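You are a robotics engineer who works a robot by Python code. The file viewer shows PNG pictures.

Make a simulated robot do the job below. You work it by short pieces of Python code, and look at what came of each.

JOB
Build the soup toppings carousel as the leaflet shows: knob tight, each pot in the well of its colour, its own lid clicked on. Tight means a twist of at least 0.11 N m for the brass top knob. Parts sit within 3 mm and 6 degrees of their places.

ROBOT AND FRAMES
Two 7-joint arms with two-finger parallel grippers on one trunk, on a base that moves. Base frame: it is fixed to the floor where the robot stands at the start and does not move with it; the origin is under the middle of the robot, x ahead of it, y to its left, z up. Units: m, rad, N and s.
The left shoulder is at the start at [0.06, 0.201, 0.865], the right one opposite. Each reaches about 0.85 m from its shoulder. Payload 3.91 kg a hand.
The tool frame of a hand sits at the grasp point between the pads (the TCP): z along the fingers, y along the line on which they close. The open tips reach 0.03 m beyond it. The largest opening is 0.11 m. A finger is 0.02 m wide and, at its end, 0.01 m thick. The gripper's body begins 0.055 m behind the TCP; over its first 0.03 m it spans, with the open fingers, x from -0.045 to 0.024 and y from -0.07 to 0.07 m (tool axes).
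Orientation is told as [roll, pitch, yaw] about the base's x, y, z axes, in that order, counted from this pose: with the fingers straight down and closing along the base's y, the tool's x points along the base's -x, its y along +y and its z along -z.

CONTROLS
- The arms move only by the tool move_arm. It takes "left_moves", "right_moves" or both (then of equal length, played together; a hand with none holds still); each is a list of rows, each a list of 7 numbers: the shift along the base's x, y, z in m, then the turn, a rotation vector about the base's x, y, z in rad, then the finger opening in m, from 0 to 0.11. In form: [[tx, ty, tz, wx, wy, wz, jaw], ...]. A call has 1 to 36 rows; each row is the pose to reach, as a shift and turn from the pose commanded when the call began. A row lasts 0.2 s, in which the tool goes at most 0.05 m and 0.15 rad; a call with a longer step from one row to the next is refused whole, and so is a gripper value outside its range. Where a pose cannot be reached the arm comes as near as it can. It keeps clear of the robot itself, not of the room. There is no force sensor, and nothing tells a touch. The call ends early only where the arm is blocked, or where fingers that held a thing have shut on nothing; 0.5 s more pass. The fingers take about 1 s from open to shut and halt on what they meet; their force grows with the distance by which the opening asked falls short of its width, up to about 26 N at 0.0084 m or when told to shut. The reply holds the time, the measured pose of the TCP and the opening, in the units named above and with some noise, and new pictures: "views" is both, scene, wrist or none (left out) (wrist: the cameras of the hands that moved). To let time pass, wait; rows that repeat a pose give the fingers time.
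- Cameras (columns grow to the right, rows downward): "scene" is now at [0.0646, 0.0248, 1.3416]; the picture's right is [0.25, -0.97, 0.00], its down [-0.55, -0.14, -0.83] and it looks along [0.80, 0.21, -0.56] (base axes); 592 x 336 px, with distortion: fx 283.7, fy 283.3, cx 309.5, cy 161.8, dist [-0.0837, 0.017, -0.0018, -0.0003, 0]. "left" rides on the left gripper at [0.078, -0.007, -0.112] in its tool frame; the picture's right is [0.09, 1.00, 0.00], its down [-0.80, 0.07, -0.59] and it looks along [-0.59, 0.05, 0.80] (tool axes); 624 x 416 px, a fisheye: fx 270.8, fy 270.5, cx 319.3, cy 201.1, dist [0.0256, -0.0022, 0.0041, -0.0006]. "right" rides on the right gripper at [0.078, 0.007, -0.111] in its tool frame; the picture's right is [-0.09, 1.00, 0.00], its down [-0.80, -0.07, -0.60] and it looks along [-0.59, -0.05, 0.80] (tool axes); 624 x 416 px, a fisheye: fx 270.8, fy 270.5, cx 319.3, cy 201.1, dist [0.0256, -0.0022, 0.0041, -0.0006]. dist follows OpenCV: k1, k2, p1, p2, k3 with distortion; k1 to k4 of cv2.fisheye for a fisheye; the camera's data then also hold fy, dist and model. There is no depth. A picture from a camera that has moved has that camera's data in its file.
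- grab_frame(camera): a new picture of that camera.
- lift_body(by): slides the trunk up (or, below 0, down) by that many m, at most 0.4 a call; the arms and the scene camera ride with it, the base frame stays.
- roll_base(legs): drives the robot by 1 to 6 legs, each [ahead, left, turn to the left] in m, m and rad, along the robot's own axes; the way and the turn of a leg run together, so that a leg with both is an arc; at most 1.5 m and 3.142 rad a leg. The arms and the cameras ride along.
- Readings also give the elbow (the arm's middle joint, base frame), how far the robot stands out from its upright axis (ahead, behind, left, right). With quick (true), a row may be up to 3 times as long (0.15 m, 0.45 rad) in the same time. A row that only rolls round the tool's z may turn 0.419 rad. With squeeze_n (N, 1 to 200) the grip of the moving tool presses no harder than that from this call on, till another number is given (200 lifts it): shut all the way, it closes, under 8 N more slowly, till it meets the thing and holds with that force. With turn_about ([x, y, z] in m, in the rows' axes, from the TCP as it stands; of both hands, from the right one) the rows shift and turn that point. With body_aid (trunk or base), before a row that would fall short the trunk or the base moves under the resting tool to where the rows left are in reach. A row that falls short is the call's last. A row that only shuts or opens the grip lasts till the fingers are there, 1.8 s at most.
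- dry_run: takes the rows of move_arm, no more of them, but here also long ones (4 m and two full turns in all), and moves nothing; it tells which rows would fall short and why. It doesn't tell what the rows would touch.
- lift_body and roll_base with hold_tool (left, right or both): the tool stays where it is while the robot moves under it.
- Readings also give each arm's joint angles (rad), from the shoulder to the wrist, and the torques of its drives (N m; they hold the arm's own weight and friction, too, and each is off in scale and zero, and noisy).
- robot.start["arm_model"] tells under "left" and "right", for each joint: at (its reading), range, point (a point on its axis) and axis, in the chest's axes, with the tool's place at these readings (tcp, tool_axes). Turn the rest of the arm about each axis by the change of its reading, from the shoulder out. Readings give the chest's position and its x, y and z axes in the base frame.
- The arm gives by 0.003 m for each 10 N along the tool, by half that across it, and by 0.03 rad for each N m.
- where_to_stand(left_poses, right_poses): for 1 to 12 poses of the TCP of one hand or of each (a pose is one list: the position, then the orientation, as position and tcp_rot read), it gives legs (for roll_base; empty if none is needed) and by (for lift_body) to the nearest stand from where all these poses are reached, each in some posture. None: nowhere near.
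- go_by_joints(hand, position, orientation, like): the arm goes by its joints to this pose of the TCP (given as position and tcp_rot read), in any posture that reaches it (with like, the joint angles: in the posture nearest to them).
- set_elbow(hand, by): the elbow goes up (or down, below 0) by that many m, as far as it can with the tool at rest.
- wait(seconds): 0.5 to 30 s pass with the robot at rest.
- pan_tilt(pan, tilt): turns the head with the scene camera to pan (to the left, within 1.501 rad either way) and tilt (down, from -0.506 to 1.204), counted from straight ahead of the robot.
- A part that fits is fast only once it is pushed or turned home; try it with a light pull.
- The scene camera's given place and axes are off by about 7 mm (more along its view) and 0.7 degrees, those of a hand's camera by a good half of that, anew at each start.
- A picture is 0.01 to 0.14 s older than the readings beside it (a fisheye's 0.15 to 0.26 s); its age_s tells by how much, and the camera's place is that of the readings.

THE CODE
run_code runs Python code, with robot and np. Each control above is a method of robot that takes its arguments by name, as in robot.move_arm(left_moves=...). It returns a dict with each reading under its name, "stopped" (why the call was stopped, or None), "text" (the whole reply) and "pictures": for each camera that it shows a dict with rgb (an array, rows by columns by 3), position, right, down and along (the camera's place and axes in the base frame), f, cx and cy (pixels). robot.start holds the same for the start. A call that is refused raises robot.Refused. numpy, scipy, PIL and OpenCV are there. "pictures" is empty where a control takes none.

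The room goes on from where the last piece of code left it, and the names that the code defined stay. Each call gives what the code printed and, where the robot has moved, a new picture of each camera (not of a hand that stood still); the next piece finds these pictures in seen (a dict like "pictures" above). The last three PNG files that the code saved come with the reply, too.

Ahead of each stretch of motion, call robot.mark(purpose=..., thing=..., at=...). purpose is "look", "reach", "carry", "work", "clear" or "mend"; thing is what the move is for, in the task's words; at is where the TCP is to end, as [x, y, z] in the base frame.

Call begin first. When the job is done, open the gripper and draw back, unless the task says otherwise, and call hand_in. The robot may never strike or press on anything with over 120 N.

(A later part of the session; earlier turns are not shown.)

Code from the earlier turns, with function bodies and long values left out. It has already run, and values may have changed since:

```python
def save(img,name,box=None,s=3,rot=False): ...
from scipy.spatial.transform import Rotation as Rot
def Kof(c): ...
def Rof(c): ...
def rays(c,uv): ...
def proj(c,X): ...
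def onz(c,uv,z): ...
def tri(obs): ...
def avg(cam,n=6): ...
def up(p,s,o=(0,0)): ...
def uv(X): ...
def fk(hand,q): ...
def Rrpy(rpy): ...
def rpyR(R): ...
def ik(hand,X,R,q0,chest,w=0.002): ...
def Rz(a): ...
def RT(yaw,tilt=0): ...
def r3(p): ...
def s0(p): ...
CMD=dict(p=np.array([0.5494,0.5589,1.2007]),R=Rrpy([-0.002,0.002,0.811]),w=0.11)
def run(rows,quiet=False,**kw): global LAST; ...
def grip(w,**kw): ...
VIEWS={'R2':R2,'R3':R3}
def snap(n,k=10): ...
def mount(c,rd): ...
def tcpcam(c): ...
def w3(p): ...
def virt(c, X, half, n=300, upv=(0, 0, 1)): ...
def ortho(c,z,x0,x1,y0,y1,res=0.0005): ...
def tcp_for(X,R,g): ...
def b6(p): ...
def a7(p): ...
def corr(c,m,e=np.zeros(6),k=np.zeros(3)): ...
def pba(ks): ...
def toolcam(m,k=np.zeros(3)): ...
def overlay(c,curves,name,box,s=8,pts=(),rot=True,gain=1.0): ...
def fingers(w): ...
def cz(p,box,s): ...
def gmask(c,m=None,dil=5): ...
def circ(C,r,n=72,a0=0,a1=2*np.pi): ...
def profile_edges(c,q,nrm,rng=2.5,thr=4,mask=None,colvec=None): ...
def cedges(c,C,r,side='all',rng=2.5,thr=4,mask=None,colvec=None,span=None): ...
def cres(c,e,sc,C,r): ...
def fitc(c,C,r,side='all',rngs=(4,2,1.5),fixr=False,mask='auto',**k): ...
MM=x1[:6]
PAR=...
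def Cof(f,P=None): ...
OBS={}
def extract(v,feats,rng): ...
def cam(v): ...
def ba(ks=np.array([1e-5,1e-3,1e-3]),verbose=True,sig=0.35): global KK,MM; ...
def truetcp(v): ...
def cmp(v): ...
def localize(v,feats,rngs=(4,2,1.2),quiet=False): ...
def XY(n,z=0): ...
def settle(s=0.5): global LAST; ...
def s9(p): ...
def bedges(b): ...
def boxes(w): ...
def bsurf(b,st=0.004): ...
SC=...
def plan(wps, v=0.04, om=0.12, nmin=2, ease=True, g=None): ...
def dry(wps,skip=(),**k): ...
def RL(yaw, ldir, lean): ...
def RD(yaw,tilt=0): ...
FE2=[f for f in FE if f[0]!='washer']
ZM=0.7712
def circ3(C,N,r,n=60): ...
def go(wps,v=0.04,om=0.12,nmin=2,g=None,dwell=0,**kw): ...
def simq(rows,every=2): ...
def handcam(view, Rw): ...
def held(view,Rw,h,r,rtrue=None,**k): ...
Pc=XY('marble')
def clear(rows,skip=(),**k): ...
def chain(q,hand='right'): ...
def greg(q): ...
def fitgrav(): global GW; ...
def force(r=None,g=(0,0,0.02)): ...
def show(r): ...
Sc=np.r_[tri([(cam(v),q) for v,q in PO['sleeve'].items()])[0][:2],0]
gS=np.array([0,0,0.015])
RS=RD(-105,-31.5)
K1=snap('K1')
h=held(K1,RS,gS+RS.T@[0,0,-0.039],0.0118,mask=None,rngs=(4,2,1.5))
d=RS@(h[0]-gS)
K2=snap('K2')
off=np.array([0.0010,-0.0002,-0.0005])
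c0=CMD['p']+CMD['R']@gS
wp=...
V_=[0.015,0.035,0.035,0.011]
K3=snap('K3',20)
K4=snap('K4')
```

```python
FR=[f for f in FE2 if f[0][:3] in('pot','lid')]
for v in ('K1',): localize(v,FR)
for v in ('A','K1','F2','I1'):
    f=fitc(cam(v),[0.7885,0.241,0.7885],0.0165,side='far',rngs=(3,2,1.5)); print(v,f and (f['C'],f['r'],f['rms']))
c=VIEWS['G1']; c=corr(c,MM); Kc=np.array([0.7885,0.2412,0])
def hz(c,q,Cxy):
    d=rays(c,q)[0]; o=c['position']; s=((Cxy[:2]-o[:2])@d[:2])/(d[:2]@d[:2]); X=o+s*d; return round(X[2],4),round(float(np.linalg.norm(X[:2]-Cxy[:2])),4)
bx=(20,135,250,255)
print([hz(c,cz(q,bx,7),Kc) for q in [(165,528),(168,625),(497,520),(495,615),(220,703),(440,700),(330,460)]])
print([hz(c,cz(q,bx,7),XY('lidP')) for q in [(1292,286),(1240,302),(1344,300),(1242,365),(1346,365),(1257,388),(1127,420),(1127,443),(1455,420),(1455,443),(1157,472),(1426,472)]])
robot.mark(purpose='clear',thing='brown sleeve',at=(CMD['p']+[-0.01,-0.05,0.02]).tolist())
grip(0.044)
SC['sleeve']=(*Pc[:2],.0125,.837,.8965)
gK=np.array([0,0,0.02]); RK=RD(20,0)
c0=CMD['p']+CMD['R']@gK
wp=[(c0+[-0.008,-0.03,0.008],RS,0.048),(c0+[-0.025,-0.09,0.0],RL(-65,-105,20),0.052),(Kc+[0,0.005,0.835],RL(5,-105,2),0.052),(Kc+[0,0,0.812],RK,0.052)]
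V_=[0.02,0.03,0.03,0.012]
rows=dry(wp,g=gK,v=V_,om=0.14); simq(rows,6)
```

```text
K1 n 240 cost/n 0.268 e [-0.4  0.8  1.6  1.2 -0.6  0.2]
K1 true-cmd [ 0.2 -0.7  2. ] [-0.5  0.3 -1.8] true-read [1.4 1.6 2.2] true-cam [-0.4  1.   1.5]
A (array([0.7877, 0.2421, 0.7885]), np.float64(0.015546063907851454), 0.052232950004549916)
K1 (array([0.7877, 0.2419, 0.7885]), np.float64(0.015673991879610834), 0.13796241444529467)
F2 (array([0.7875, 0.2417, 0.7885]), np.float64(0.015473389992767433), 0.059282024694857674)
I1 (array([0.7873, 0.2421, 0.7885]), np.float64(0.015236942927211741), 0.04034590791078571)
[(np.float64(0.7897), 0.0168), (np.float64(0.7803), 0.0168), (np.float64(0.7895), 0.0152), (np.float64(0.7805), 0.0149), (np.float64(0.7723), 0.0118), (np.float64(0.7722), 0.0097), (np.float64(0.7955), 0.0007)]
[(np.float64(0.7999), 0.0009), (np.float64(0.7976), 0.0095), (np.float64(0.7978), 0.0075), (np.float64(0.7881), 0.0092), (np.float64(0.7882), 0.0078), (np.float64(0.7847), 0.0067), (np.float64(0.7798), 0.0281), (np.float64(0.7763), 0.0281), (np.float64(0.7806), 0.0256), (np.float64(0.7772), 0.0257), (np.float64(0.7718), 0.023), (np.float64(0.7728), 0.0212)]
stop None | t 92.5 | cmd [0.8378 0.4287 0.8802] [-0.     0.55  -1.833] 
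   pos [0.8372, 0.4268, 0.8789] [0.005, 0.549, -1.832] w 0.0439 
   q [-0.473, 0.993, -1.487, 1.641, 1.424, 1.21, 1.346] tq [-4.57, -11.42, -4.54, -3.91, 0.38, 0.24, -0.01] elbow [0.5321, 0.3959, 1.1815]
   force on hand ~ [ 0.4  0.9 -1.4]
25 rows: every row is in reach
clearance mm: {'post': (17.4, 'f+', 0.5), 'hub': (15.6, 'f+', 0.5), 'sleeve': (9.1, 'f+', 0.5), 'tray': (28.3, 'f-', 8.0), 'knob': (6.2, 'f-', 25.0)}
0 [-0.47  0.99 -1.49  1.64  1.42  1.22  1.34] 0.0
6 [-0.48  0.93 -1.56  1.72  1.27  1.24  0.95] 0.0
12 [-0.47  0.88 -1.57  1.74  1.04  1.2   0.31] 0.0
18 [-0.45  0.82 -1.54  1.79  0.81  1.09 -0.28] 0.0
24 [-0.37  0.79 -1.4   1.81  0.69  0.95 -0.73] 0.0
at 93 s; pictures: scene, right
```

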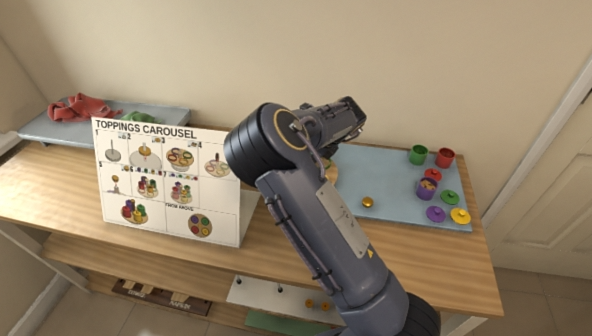

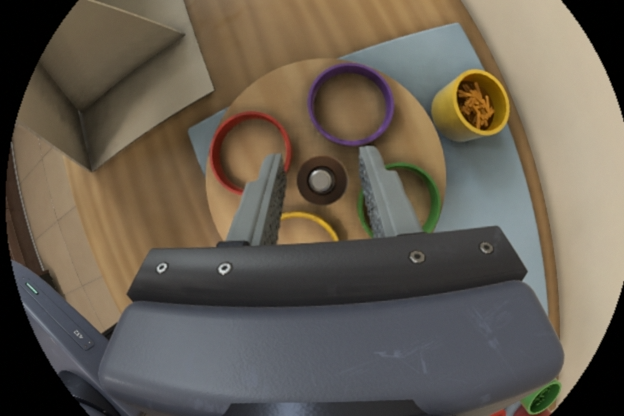

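```python
K5=snap('K5')
Kc=np.array([0.7876,0.242,0]); RK=RD(30,0); SC['knob']=(*Kc[:2],.016,ZM,.795)
robot.mark(purpose='reach',thing='brass top knob',at=tcp_for(Kc+[0,0,0.786],RK,gK).tolist())
wp=[(c0+[-0.008,-0.03,0.008],RS,0.048),(c0+[-0.025,-0.09,0.0],RL(-65,-105,20),0.05),(Kc+[0,0.005,0.83],RL(15,-105,2),0.05),(Kc+[0,0,0.802],RK,0.05)]
go(wp,g=gK,v=[0.02,0.03,0.03,0.008],om=0.14)
M1=snap('M1'); localize('M1',FR); p,R=truetcp('M1'); print(p+R@gK)
f=fitc(cam('M1'),Kc+[0,0,0.7885],0.0156,side='far',rngs=(3,2,1.5)); print(f['C'],f['r'],f['rms'])
c=cam('M1'); overlay(c,[proj(c,circ(Kc+[0,0,z_],r_)) for z_,r_ in ((.7885,.0156),(.7795,.0156))],'a.png',(240,110,420,250),7);
```

```text
stop None | t 98.5 | cmd [0.7876 0.242  0.822 ] [0.    0.    0.524] 
   pos [0.7872, 0.2394, 0.8219] [0.003, -0.003, 0.524] w 0.0509 
   q [-0.353, 0.78, -1.365, 1.831, 0.689, 0.911, -0.918] tq [-2.94, -7.98, -3.03, -4.13, -0.19, 0.06, -0.04] elbow [0.5572, 0.3324, 1.2185]
   force on hand ~ [-0.4  0.2  0.3]
M1 n 412 cost/n 0.261 e [ 0.2  0.4 -0.8  0.6 -2.8 -5.6]
M1 true-cmd [-0.8 -2.1  0.6] [ 4.6 -4.6 -5.3] true-read [-0.4  0.5  0.7] true-cam [ 0.7  0.1 -0.6]
[0.7868 0.24   0.8026]
[0.7878 0.242  0.7885] 0.015655076824423558 0.1007472795192454
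at 99 s; pictures: scene, right, a.png
```

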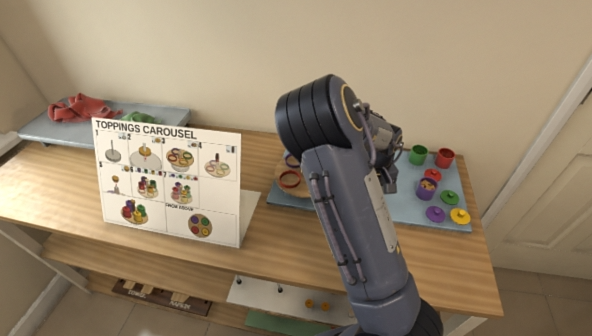

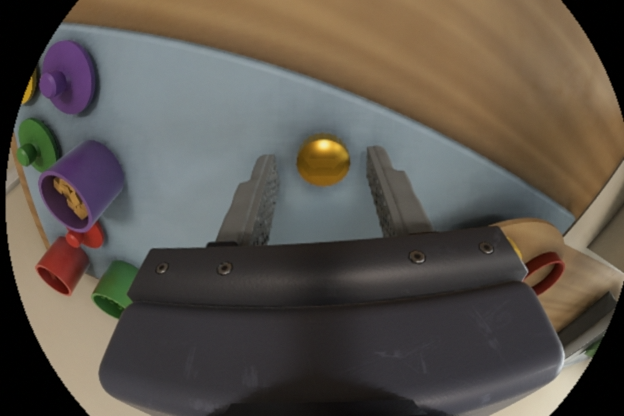

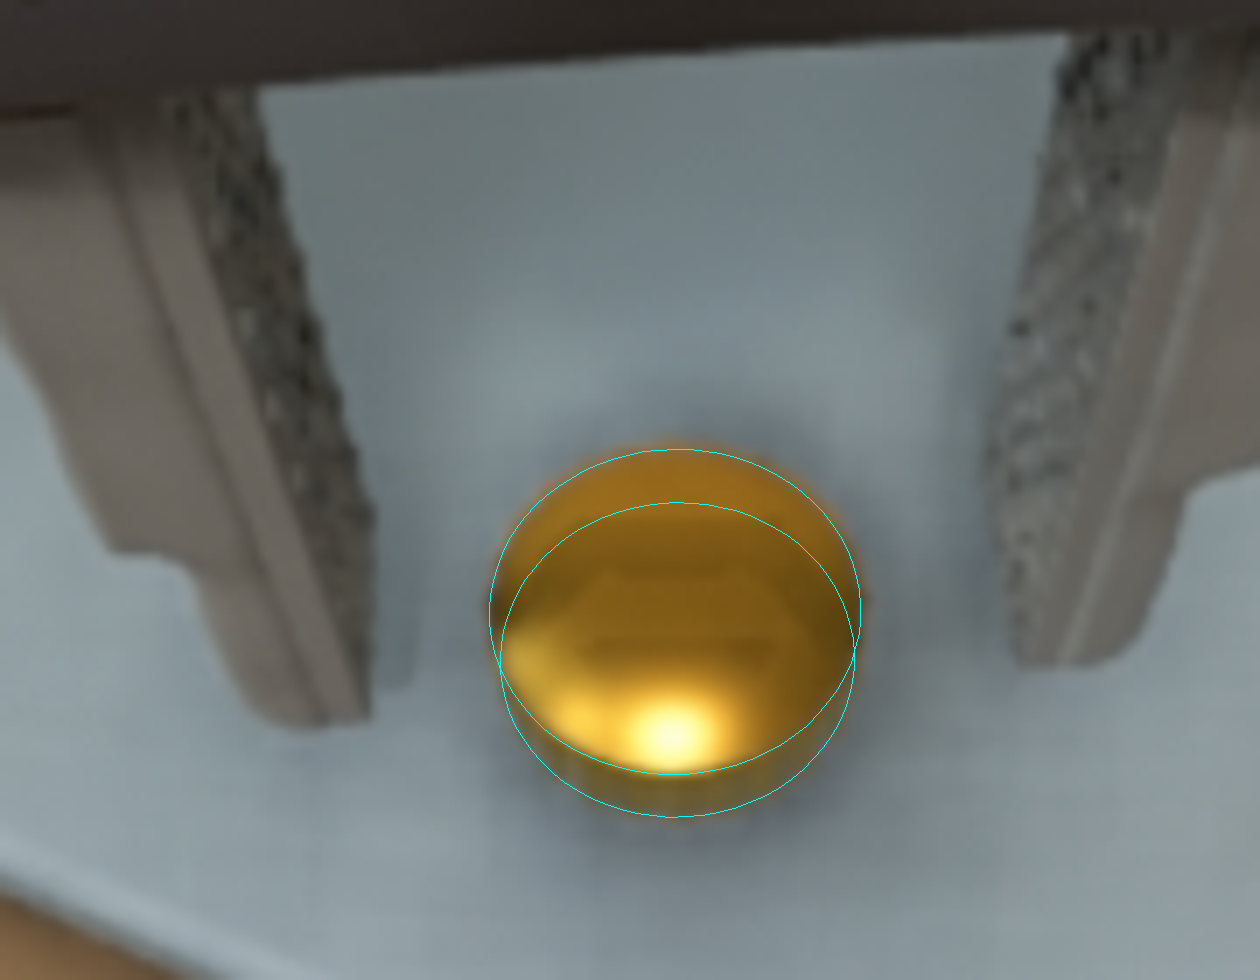

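```python
OBS.pop('K1',None); OBS.pop('M1',None)
LAST=robot.set_elbow(hand='right',by=0.06); show(LAST); print(LAST['text'].splitlines()[-2:])
M2=snap('M2'); localize('M2',FR); p,R=truetcp('M2'); print(p+R@gK)
f=fitc(cam('M2'),Kc+[0,0,0.7885],0.0156,side='far',rngs=(3,2,1.5)); print(f['C'],f['r'],f['rms'])
```

```text
stop None | t 100.0 | cmd [0.7876 0.242  0.822 ] [0.    0.    0.524] 
   pos [0.7877, 0.2393, 0.822] [0.001, 0.002, 0.521] w 0.0509 
   q [-0.061, 0.457, -0.81, 1.827, 0.079, 0.764, -0.421] tq [-3.05, -8.98, -0.7, -4.42, -0.09, 0.21, -0.05] elbow [0.5702, 0.2143, 1.2522]
   force on hand ~ [ 0.4  0.1 -1.8]
['chest axes: [[0.6896, 0.7242, -0.0017], [-0.7242, 0.6896, 0.0001], [0.0013, 0.0012, 1.0]]', 'head pan, tilt: [-0.55, 0.78]']
M2 n 416 cost/n 0.253 e [-0.2  0.1 -1.1 -0.4 -1.1  0.5]
M2 true-cmd [-0.4 -3.2 -0.1] [ 1.4 -2.  -3.4] true-read [-0.5 -0.5 -0.1] true-cam [-0.1  0.1 -1.1]
[0.7872 0.2388 0.8019]
[0.788  0.2421 0.7885] 0.015691314830243074 0.08002238413937876
at 100 s; pictures: scene
```

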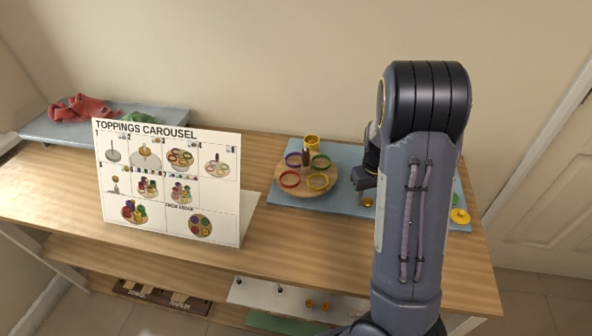

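```python
SM=avg('scene',20); LM=avg('left',20)
d=np.r_[0.7878,0.242,0.786]-(p+R@gK)
go([(CMD['p']+d*[1,1,.5],None,0.044),(CMD['p']+d,None,0.038)],v=0.006)
run([[0,0,0,0,0,0,0.032],[0,0,0,0,0,0,0.0]])
M3=snap('M3'); localize('M3',FR); p,R=truetcp('M3'); print(p+R@gK)
f=fitc(cam('M3'),Kc+[0,0,0.7885],0.0156,side='far',rngs=(3,2,1.5),fixr=True); f2=fitc(cam('M3'),Kc+[0,0,0.7795],0.0156,side='near',rngs=(2,1.5),fixr=True); print(f['C'],f['rms'],f2['C'],f2['rms'])
hK=R.T@(np.r_[(f['C'][:2]+f2['C'][:2])/2,ZM]-p); print('knob foot in tool',hK)
c=cam('M3'); overlay(c,[proj(c,circ(p+R@hK+[0,0,z_-ZM],r_)) for z_,r_ in ((.7885,.0156),(.7795,.0156))],'a.png',(240,110,420,250),7);
```

```text
stop None | t 101.4 | cmd [0.7882 0.2452 0.8061] [0.    0.    0.524] 
   pos [0.7868, 0.2437, 0.8047] [0.001, 0.002, 0.521] w 0.0388 
   q [-0.031, 0.501, -0.784, 1.833, 0.106, 0.723, -0.433] tq [-2.74, -8.86, -0.05, -3.9, -0.03, 0.05, -0.05] elbow [0.5762, 0.226, 1.2443]
   force on hand ~ [-0.3 -0.8  1.5]
stop None | t 102.3 | cmd [0.7882 0.2452 0.8061] [0.    0.    0.524] 
   pos [0.7877, 0.2445, 0.8062] [0.003, 0.004, 0.522] w 0.0308 
   q [-0.033, 0.503, -0.784, 1.829, 0.106, 0.726, -0.429] tq [-2.74, -9.06, -0.27, -4.79, -0.08, 0.24, 0.01] elbow [0.5762, 0.226, 1.2443]
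   force on hand ~ [ 0.1 -0.3 -1.8]
M3 n 383 cost/n 0.291 e [-1.3 -0.8 -0.3  1.  -4.4 -2.6]
M3 true-cmd [-0.6 -0.9 -0.8] [-0.7 -0.3 -3.4] true-read [-0.2 -0.2 -0.9] true-cam [-0.7 -0.9 -0. ]
[0.7876 0.2442 0.7853]
[0.7869 0.244  0.7885] 0.07294848037251724 [0.7865 0.2439 0.7795] 0.15932407151159578
knob foot in tool [0.0009 0.0002 0.0341]
at 102 s; pictures: scene, right, a.png
```

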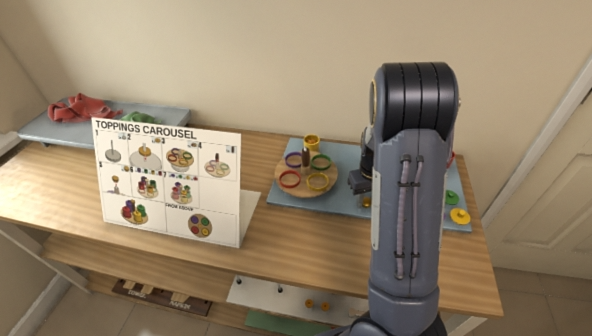

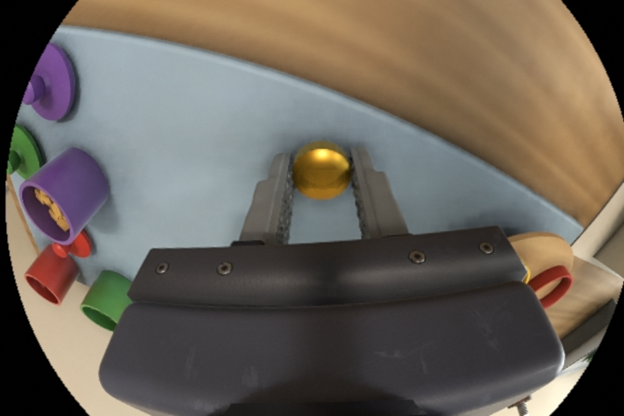

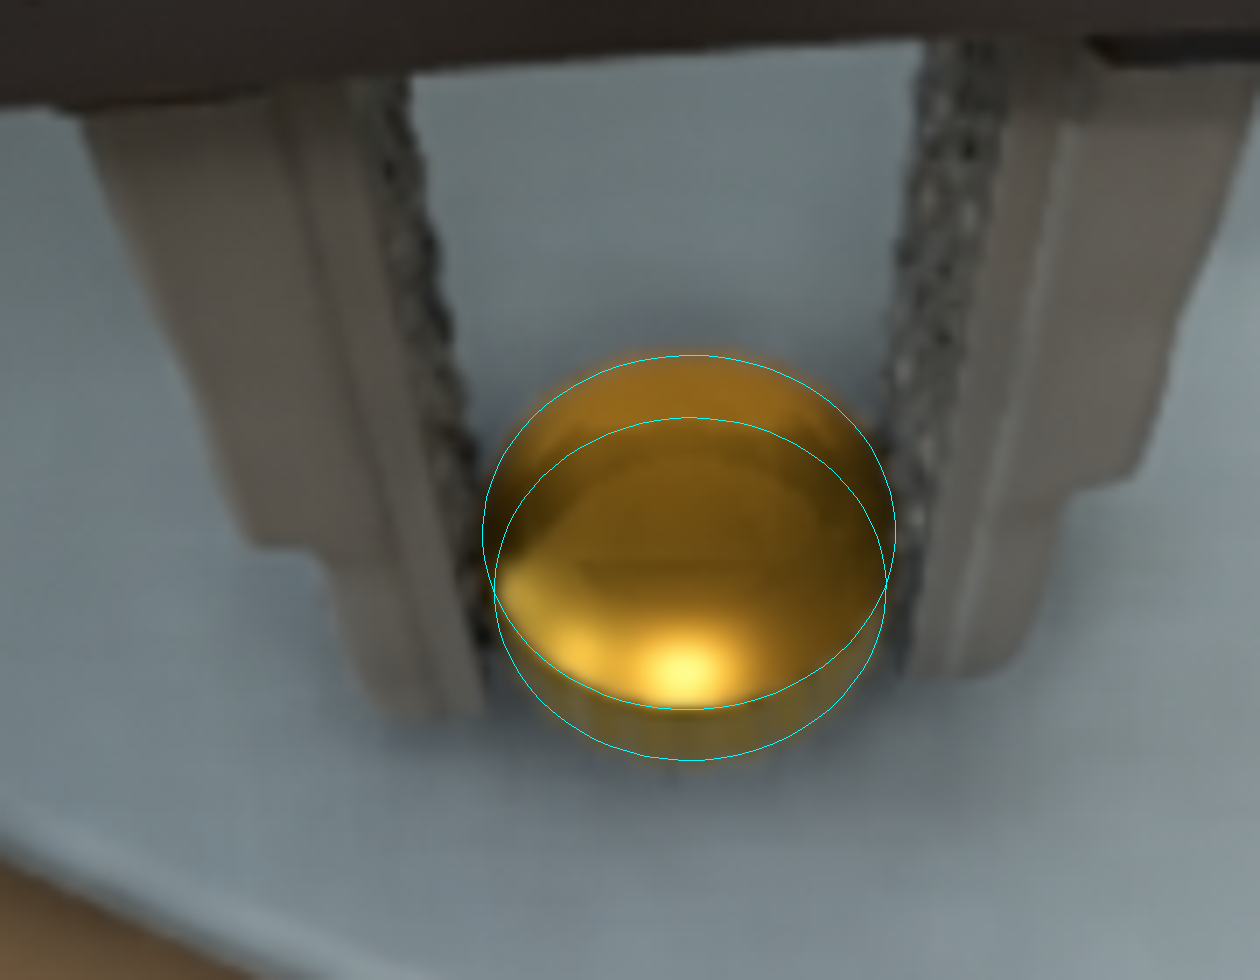

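```python
for v in ('M2','M3'): OBS.pop(v,None)
robot.mark(purpose='carry',thing='brass top knob onto the post',at=tcp_for(Pc+[0,0,0.902],RD(188),hK).tolist())
c0=CMD['p']+CMD['R']@hK; off=np.array([0.0006,-0.0006,-0.0008])
wp=[(c0+[0,0,0.025],RD(40),None),(Kc*.65+Pc*.35+[0,0,0.90],RD(100),None),(Kc*.1+Pc*.9+[0,0,0.945]-off,RD(175),None),(Pc+[0,0,0.933]-off,RD(188),None)]
V_=[0.015,0.035,0.035,0.005]
rows=dry(wp,g=hK,v=V_,om=0.14,skip=('knob',)); simq(rows,8)
go(wp,g=hK,v=V_,om=0.14)
N1=snap('N1')
c=cam('N1'); overlay(c,[proj(c,circ(Pc+[0,0,z_],r_)) for z_,r_ in ((.908,.003),(.8965,.0103),(.807,.095))],'a.png',(180,0,480,250),5);
```

```text
28 rows: every row is in reach
clearance mm: {'mat': (7.3, 'f+', 0.5)}
0 [-0.04  0.49 -0.78  1.82  0.09  0.74 -0.45] 0.0
8 [-0.11  0.34 -0.63  1.64 -0.13  1.07 -1.07] 0.0
16 [-0.06  0.44 -0.38  1.33 -0.18  1.31 -1.98] 0.0
24 [-0.01  0.58 -0.23  1.11 -0.22  1.41 -2.56] 0.0
27 [-0.01  0.6  -0.21  1.11 -0.23  1.39 -2.61] 0.0
stop None | t 108.3 | cmd [0.8388 0.4364 0.9679] [ 0.     0.    -3.002] 
   pos [0.8397, 0.4349, 0.9658] [-0.004, -0.002, -3.004] w 0.0307 
   q [0.012, 0.583, -0.19, 1.124, -0.241, 1.386, -2.601] tq [-4.21, -13.9, 1.46, -6.29, -0.15, 0.03, -0.03] elbow [0.5991, 0.2393, 1.2301]
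   force on hand ~ [ 0.1  0.  -0.4]
at 108 s; pictures: scene, right, a.png
```

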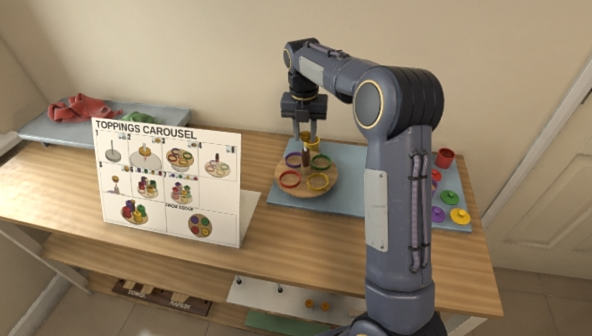

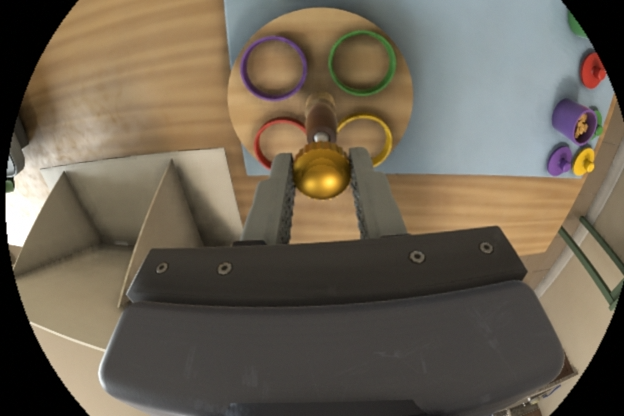

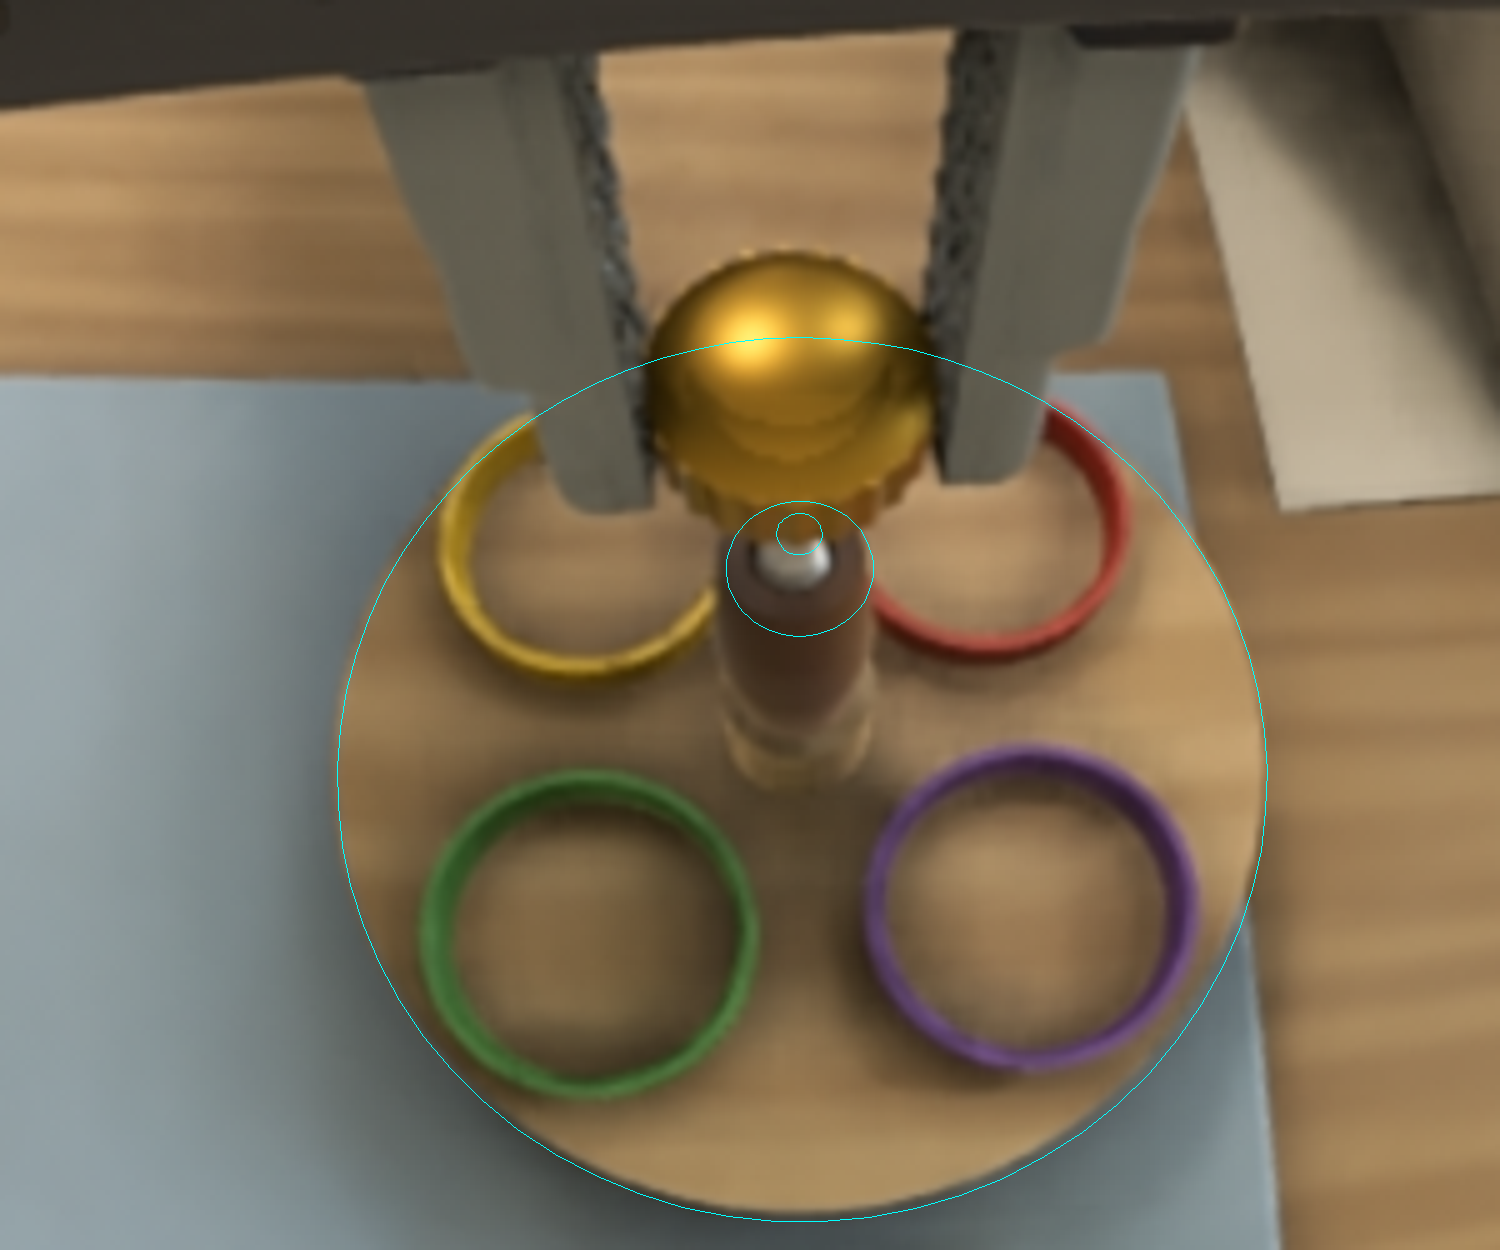

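```python
PAR.update(t2x=Pc[0],t2y=Pc[1],zT3=0.807,zE3=0.818,zS=0.8965,rS=0.0103,slx=Pc[0],sly=Pc[1])
ANG={'P':51,'G':-39,'Y':-129,'R':141}
FT=[('t2','zT3','rT','all')]
for k,a_ in ANG.items():
    PAR['v'+k+'x'],PAR['v'+k+'y']=Pc[:2]+0.058*np.array([np.cos(np.radians(a_)),np.sin(np.radians(a_))])
    FT+=[('v'+k,'zE3','rEo','far'),('v'+k,'zT3','rEo','near'),('v'+k,'zE3','rEi','near'),('v'+k,'zT3','rEi','far')]
for v in ('K3','K5','N1'): localize(v,FR+FT)
for v in list(OBS):
    if v not in ('A','B','C1','C2','C3','D1','D3','E1','H2','K3','K5','N1'): OBS.pop(v)
for rng in (1.5,1.2):
    for v in ('K3','K5','N1'): extract(v,FR+FT,rng)
    ba(verbose=rng<1.3)
for v in ('K3','K5','N1'): cmp(v)
p,R=truetcp('N1'); print('knob foot',p+R@hK,'axis',R[:,2])
c=cam('K5'); f=fitc(c,Pc+[0,0,.908],0.003,mask=None,rngs=(3,2,1.5)); print('tip',f['C'],f['r']); f=fitc(c,Pc+[0,0,.8965],0.0103,mask=None,rngs=(3,2,1.5)); print('sleeve',f['C'],f['r'])
c=cam('N1'); overlay(c,[proj(c,circ(*Cof(o[0]))) for o in OBS['N1']]+[proj(c,circ(XY('marble',z_),r_)) for z_,r_ in ((.8965,.004),(.8965,.0103))]+[proj(c,circ(p+R@hK+[0,0,z_-ZM],r_)) for z_,r_ in ((.7885,.0156),(.7795,.0156))],'a.png',(210,0,430,220),6.5);
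```

```text
K3 n 368 cost/n 0.361 e [-0.1 -1.1  0.9 -2.7 -0.2 -2. ]
K3 true-cmd [0.  0.1 1. ] [-6.5 -0.8 -4.3] true-read [-0.   0.4  1.7] true-cam [-0.1 -1.4  0.9]
K5 n 511 cost/n 0.409 e [ 0.1 -0.  -1.   1.  -0.7 -0.3]
K5 true-cmd [-0.  -0.2 -1.6] [-0.1 -3.7 -1.7] true-read [ 0.6  1.7 -0.3] true-cam [ 0.2  0.1 -1. ]
N1 n 614 cost/n 0.404 e [ 1.8  0.4 -0.2  0.6  0.2 -1.5]
N1 true-cmd [ 2.8 -0.7 -1. ] [ 3.1  1.8 -4.7] true-read [1.9 0.8 1. ] true-cam [ 1.8  0.5 -0.2]
cost 1750.7434261498222 7280 mount [-0.0014  0.0004  0.0056  0.0022  0.0047  0.0035] +- [0.0001 0.0002 0.0005 0.0006 0.0006 0.0008] k [0. 0. 0.] [0.    0.001 0.001] finger [0.0098 0.0294 0.0002]
{'A': [0.5, -0.3, 0.2, -1.3, 1.3, 3.9], 'B': [0.4, 0.7, 0.5, -0.9, -1.5, -0.5], 'C1': [-0.6, 1.2, -0.3, 1.3, 0.2, 0.4], 'C2': [-1.4, -0.1, 0.0, 0.2, 1.1, -1.1], 'C3': [-0.4, 0.2, 0.9, 0.6, -0.1, 0.7], 'D1': [-0.8, 0.1, -0.5, -0.6, 0.8, -0.2], 'D3': [0.3, 0.2, -1.3, -0.7, -0.1, 0.6], 'E1': [0.5, -1.8, 1.0, 1.1, 2.9, -0.8], 'H2': [0.6, -0.6, -0.6, -1.5, -0.6, 0.3], 'K3': [-0.2, -1.0, 0.7, -1.7, 0.2, -0.4], 'K5': [0.1, 0.6, -0.7, 0.3, 0.8, 0.1], 'N1': [1.0, 0.7, 0.1, 1.2, -0.8, -0.8]}
{'zmat': 0.7735, 'zW': 0.7795, 'rW': 0.024, 'rWh': 0.005, 'zL': 0.7805, 'zL2': 0.7805, 'rL': 0.027, 'rPi': 0.0235, 'rPo': 0.027, 'rPb': 0.0269, 'zT': 0.7774, 'zT2': 0.7776, 'rT': 0.0949, 'zE': 0.7885, 'rEo': 0.0307, 'rEi': 0.0278, 'zH': 0.8075, 'rH': 0.0141, 'rHh': 0.005, 'zM': 0.791, 'rM': 0.0615, 'rMb': 0.0618, 'zK': 0.802, 'rK': 0.008, 'washerx': 0.9434, 'washery': -0.006, 'lidRx': 0.9482, 'lidRy': 0.0521, 'lidGx': 0.8674, 'lidGy': 0.0072, 'lidYx': 0.8037, 'lidYy': -0.0157, 'lidPx': 0.7956, 'lidPy': 0.0514, 'potPx': 0.8684, 'potPy': 0.0794, 'potRx': 1.0168, 'potRy': 0.0166, 'potGx': 1.0114, 'potGy': 0.1013, 'potYx': 0.9781, 'potYy': 0.4542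, 'trayx': 0.9369, 'trayy': 0.2518, 'wellRx': 0.8828, 'wellRy': 0.2728, 'wellYx': 0.916, 'wellYy': 0.1977, 'wellGx': 0.9907, 'wellGy': 0.2305, 'wellPx': 0.958, 'wellPy': 0.3058, 'marblex': 0.8399, 'marbley': 0.4361, 'zPR': 0.8198, 'zPG': 0.8199, 'zPY': 0.8197, 'zPP': 0.8196, 'w2x': 0.8408, 'w2y': 0.3942, 'zW2': 0.8014, 'zM2': 0.7935, 'rM2': 0.059, 'rW2h': 0.0057, 'zMb': 0.7724, 'zWb': 0.7723, 't2x': 0.8401, 't2y': 0.4361, 'zT3': 0.8076, 'zE3': 0.8209, 'zS': 0.8965, 'rS': 0.0103, 'slx': 0.8404, 'sly': 0.4357, 'vPx': 0.8761, 'vPy': 0.4812, 'vGx': 0.8853, 'vGy': 0.3999, 'vYx': 0.8043, 'vYy': 0.3909, 'vRx': 0.7949, 'vRy': 0.4722} sd zW 0.0005698626895185979
K3 true-cmd [-0.2  0.3  0.9] [-5.4 -0.4 -2.7] true-read [-0.2  0.5  1.6] true-cam [-0.3 -1.2  0.7]
K5 true-cmd [-0.2  0.4 -1.3] [-0.8 -2.2 -1.3] true-read [ 0.4  2.3 -0. ] true-cam [-0.1  0.7 -0.7]
N1 true-cmd [ 2.1 -0.3 -0.8] [ 3.7  0.8 -4. ] true-read [1.2 1.1 1.2] true-cam [1.1 0.9 0. ]
knob foot [0.8418 0.4361 0.933 ] axis [-0.0008  0.0037 -1.    ]
tip [0.8402 0.4356 0.908 ] 0.00408482832368095
sleeve [0.8404 0.4354 0.8965] 0.010323951373996068
at 108 s; pictures: a.png
```

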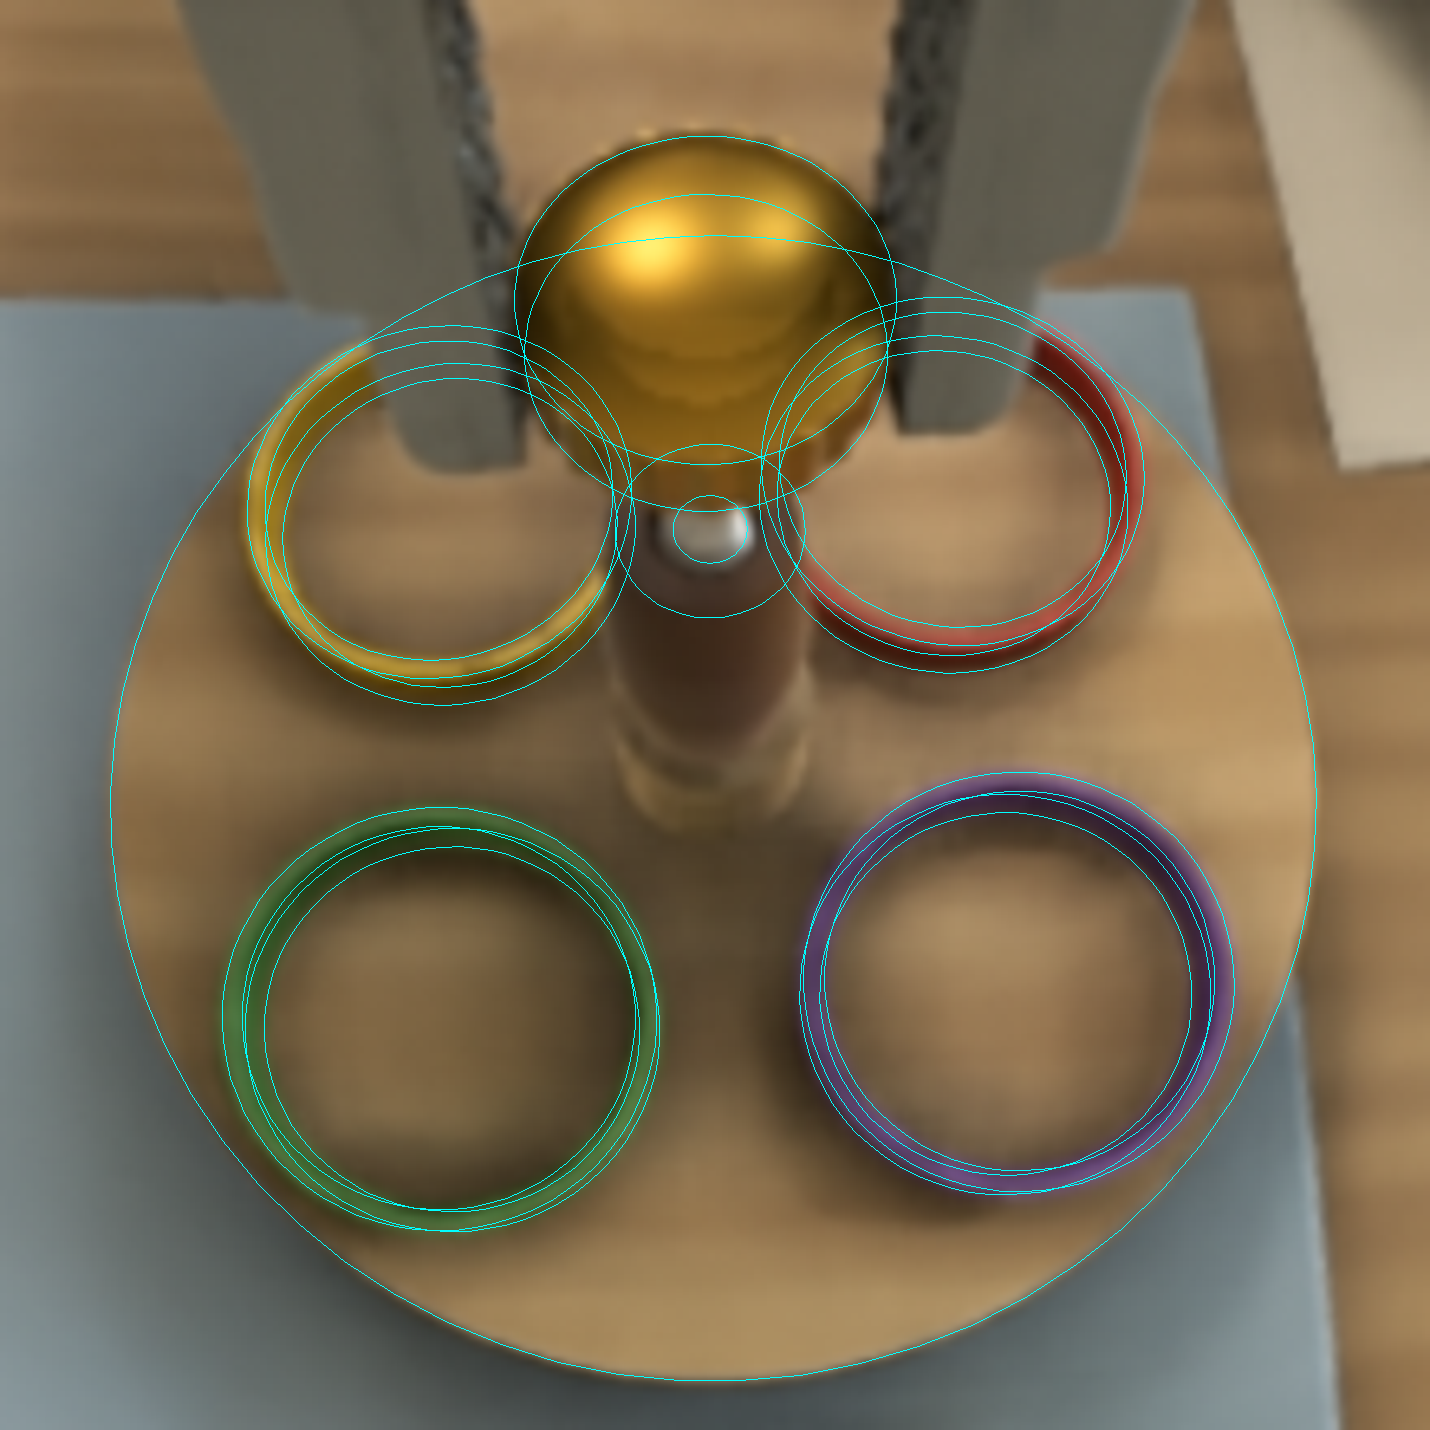

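```python
Pc=np.array([0.8401,0.4359,0]); ZM=0.7715
c0=CMD['p']+CMD['R']@hK
go([(c0+[-0.0014,-0.0002,-0.0225],RD(203),None)],g=hK,v=0.008)
N2=snap('N2'); localize('N2',FR+FT); p,R=truetcp('N2'); print('knob foot',p+R@hK,'axis',R[:,2]); OBS.pop('N2')
SN=avg('scene',12); save(SN,'a.png',(265,110,350,205),10)
```

```text
stop None | t 109.7 | cmd [0.8375 0.4359 0.9454] [ 0.    0.   -2.74] 
   pos [0.8374, 0.4369, 0.9451] [0.005, -0.004, -2.738] w 0.0307 
   q [0.051, 0.599, -0.138, 1.166, -0.279, 1.337, -2.836] tq [-4.2, -14.33, 1.91, -6.02, -0.24, 0.05, -0.01] elbow [0.6063, 0.2371, 1.2242]
   force on hand ~ [ 0.1  0.2 -0.5]
N2 n 642 cost/n 0.356 e [  1.6  -1.6   1.6   1.2  -0.4 -12.7]
N2 true-cmd [2.4 0.6 0.2] [ -4.2   2.3 -11.9] true-read [ 2.5 -0.4  0.5] true-cam [ 1.3 -0.5  1.6]
knob foot [0.8407 0.4365 0.9115] axis [-0.0023 -0.0042 -1.    ]
at 110 s; pictures: scene, right, a.png
```

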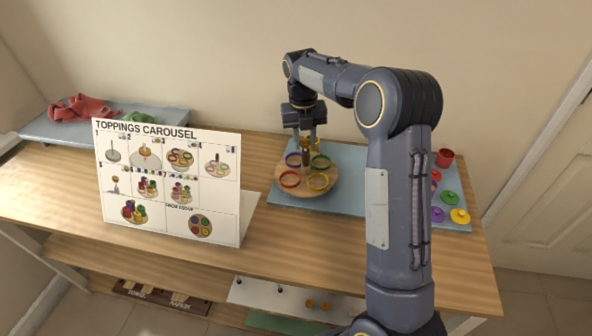

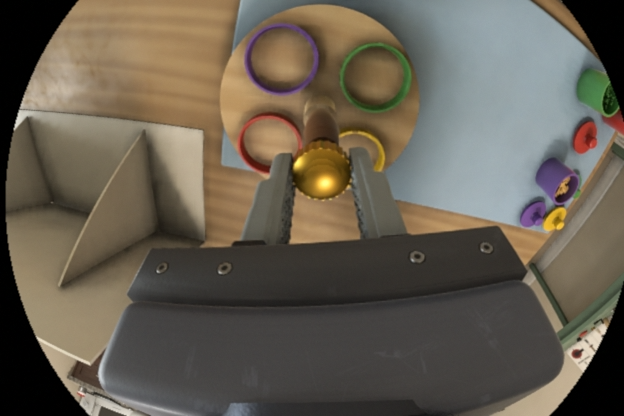

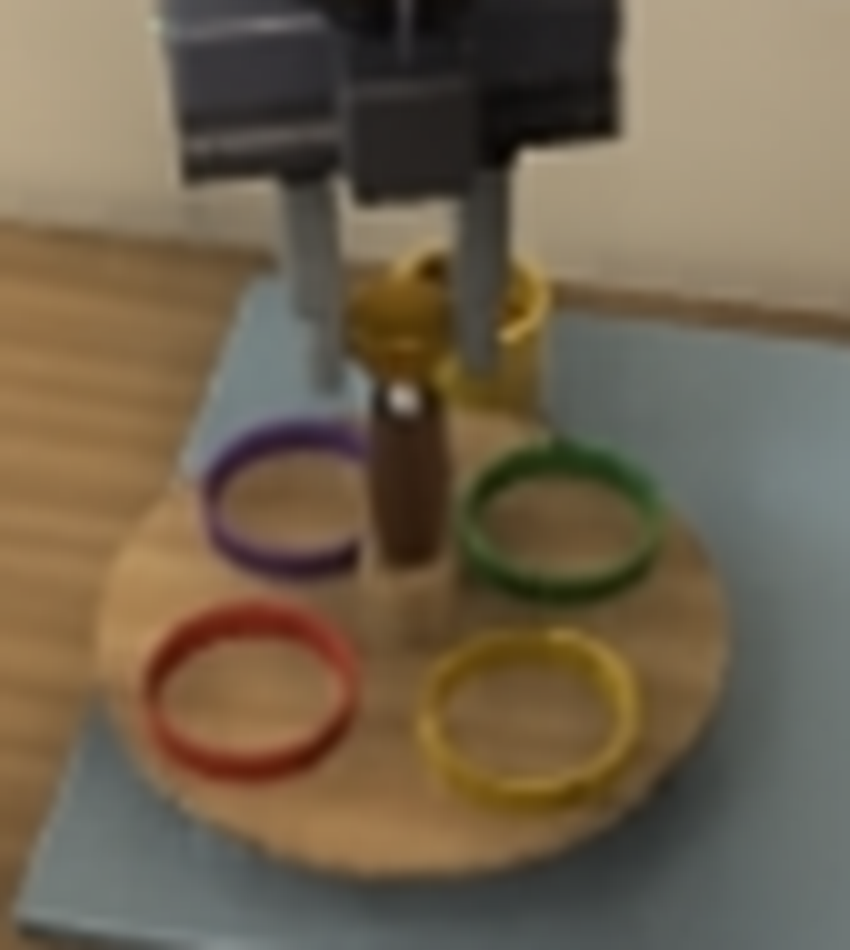

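```python
def brief(r=None):
    r=r or LAST
    print('t',r['t'],'cmd z',round(CMD['p'][2],4),'read-cmd',((np.array(r['right_position'])-CMD['p'])*1000).round(1),'rot err',(Rot.from_matrix(Rrpy(r['right_tcp_rot'])@CMD['R'].T).as_rotvec()*1000).round(0),'F',force(r).round(1),'q7',r['right_joint angles'][6],'tq7',r['right_joint torques'][6],'w',r['right_width'])
go([(CMD['p']+[-0.0005,-0.0005,-0.007],None,None)],v=0.003,quiet=True); brief()
for i in range(3):
    if force()[2]>2.5: break
    go([(CMD['p']+[0,0,-0.002],None,None)],nmin=1,quiet=True); brief()
N3=snap('N3'); localize('N3',FR+FT); p,R=truetcp('N3'); print('knob foot',p+R@hK,'axis',R[:,2]); OBS.pop('N3')
save(np.hstack([N2['rgb'][80:215,260:385],N3['rgb'][80:215,260:385]]),'a.png',None,6,True)
```

```text
t 111.2 cmd z 0.9384 read-cmd [-0.4 -2.5 -0.6] rot err [-7.  1. -4.] F [ 1.  -0.9 -0.7] q7 -2.834 tq7 -0.04 w 0.0306
t 111.6 cmd z 0.9364 read-cmd [-0.4 -2.5  1.4] rot err [-7.  1. -4.] F [ 1.  -3.   3.9] q7 -2.833 tq7 0.01 w 0.0306
N3 n 647 cost/n 0.336 e [ 1.1  1.1  0.1  2.5 -1.4 -0.9]
N3 true-cmd [1.9 0.  1.3] [-4.9  3.3 -2.5] true-read [ 2.3  2.5 -0.1] true-cam [ 1.2  1.4 -0.1]
knob foot [0.8397 0.4354 0.9036] axis [-0.0033 -0.0049 -1.    ]
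at 112 s; pictures: scene, right, a.png
```

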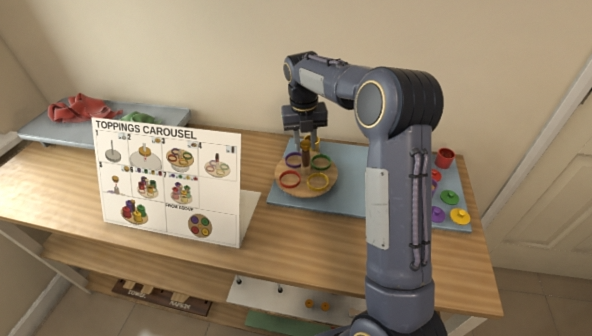

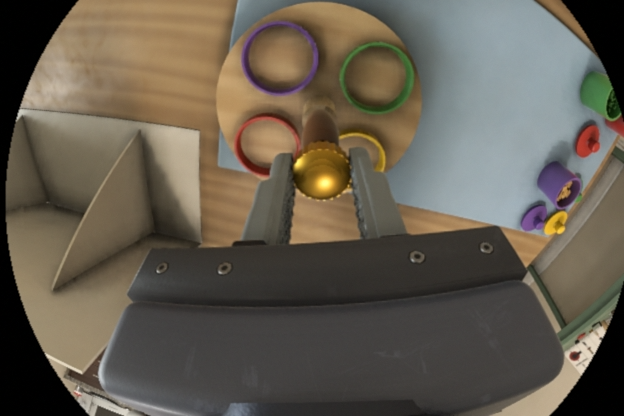

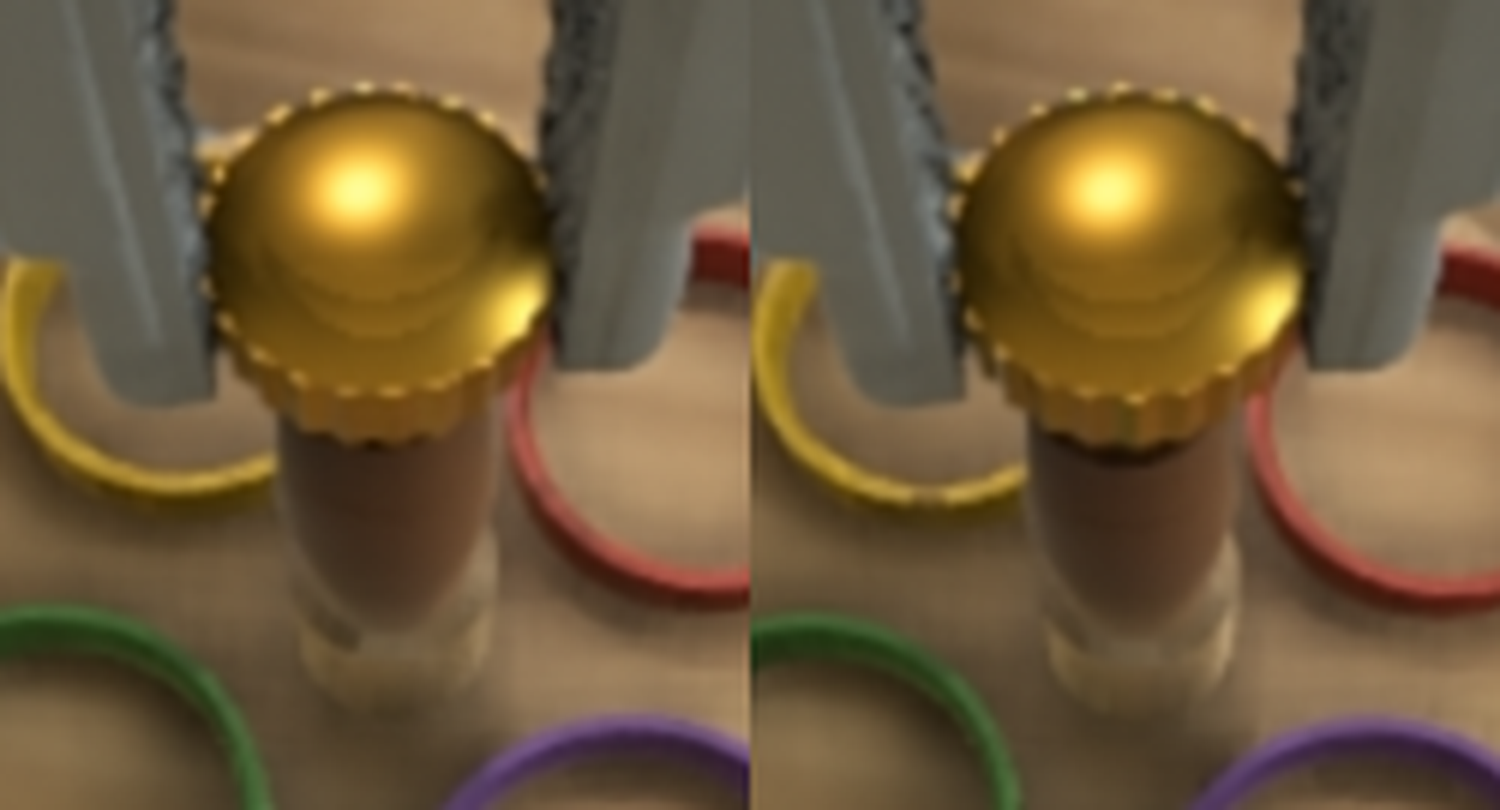

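```python
robot.mark(purpose='work',thing='screw the brass top knob tight',at=(CMD['p']-[0,0,0.005]).tolist())
YAW=203.
def screw(deg,dz,dxy=(0,0),om=0.14):
    global YAW
    c0=CMD['p']+CMD['R']@hK; n=int(np.ceil(abs(deg)/60))
    go([(c0+np.r_[dxy,-dz]*(i+1)/n,RD(YAW-deg*(i+1)/n),None) for i in range(n)],g=hK,om=om,quiet=True); YAW-=deg; brief()
def check(n,feats=None):
    c=snap(n); localize(n,feats or FR+FT,rngs=(6,4,2,1.2)); p,R=truetcp(n); print('knob foot',p+R@hK); OBS.pop(n); return c
screw(90,0.0008,(0.0002,-0.0002)); N4=check('N4')
save(N4,'a.png',(160,0,480,250),4,True)
```

```text
t 114.8 cmd z 0.9356 read-cmd [0.2 0.7 1. ] rot err [-1. -4.  6.] F [3.7 0.8 3.1] q7 -1.396 tq7 0.08 w 0.0298
N4 n 499 cost/n 0.572 e [ 1.5  2.4  0.5 -2.4 -2.4 15. ]
N4 true-cmd [1.3 1.4 1.6] [-4.4 -6.  20.3] true-read [1.1 0.7 0.5] true-cam [0.7 1.8 0.3]
knob foot [0.8396 0.4367 0.9031]
at 115 s; pictures: scene, right, a.png
```

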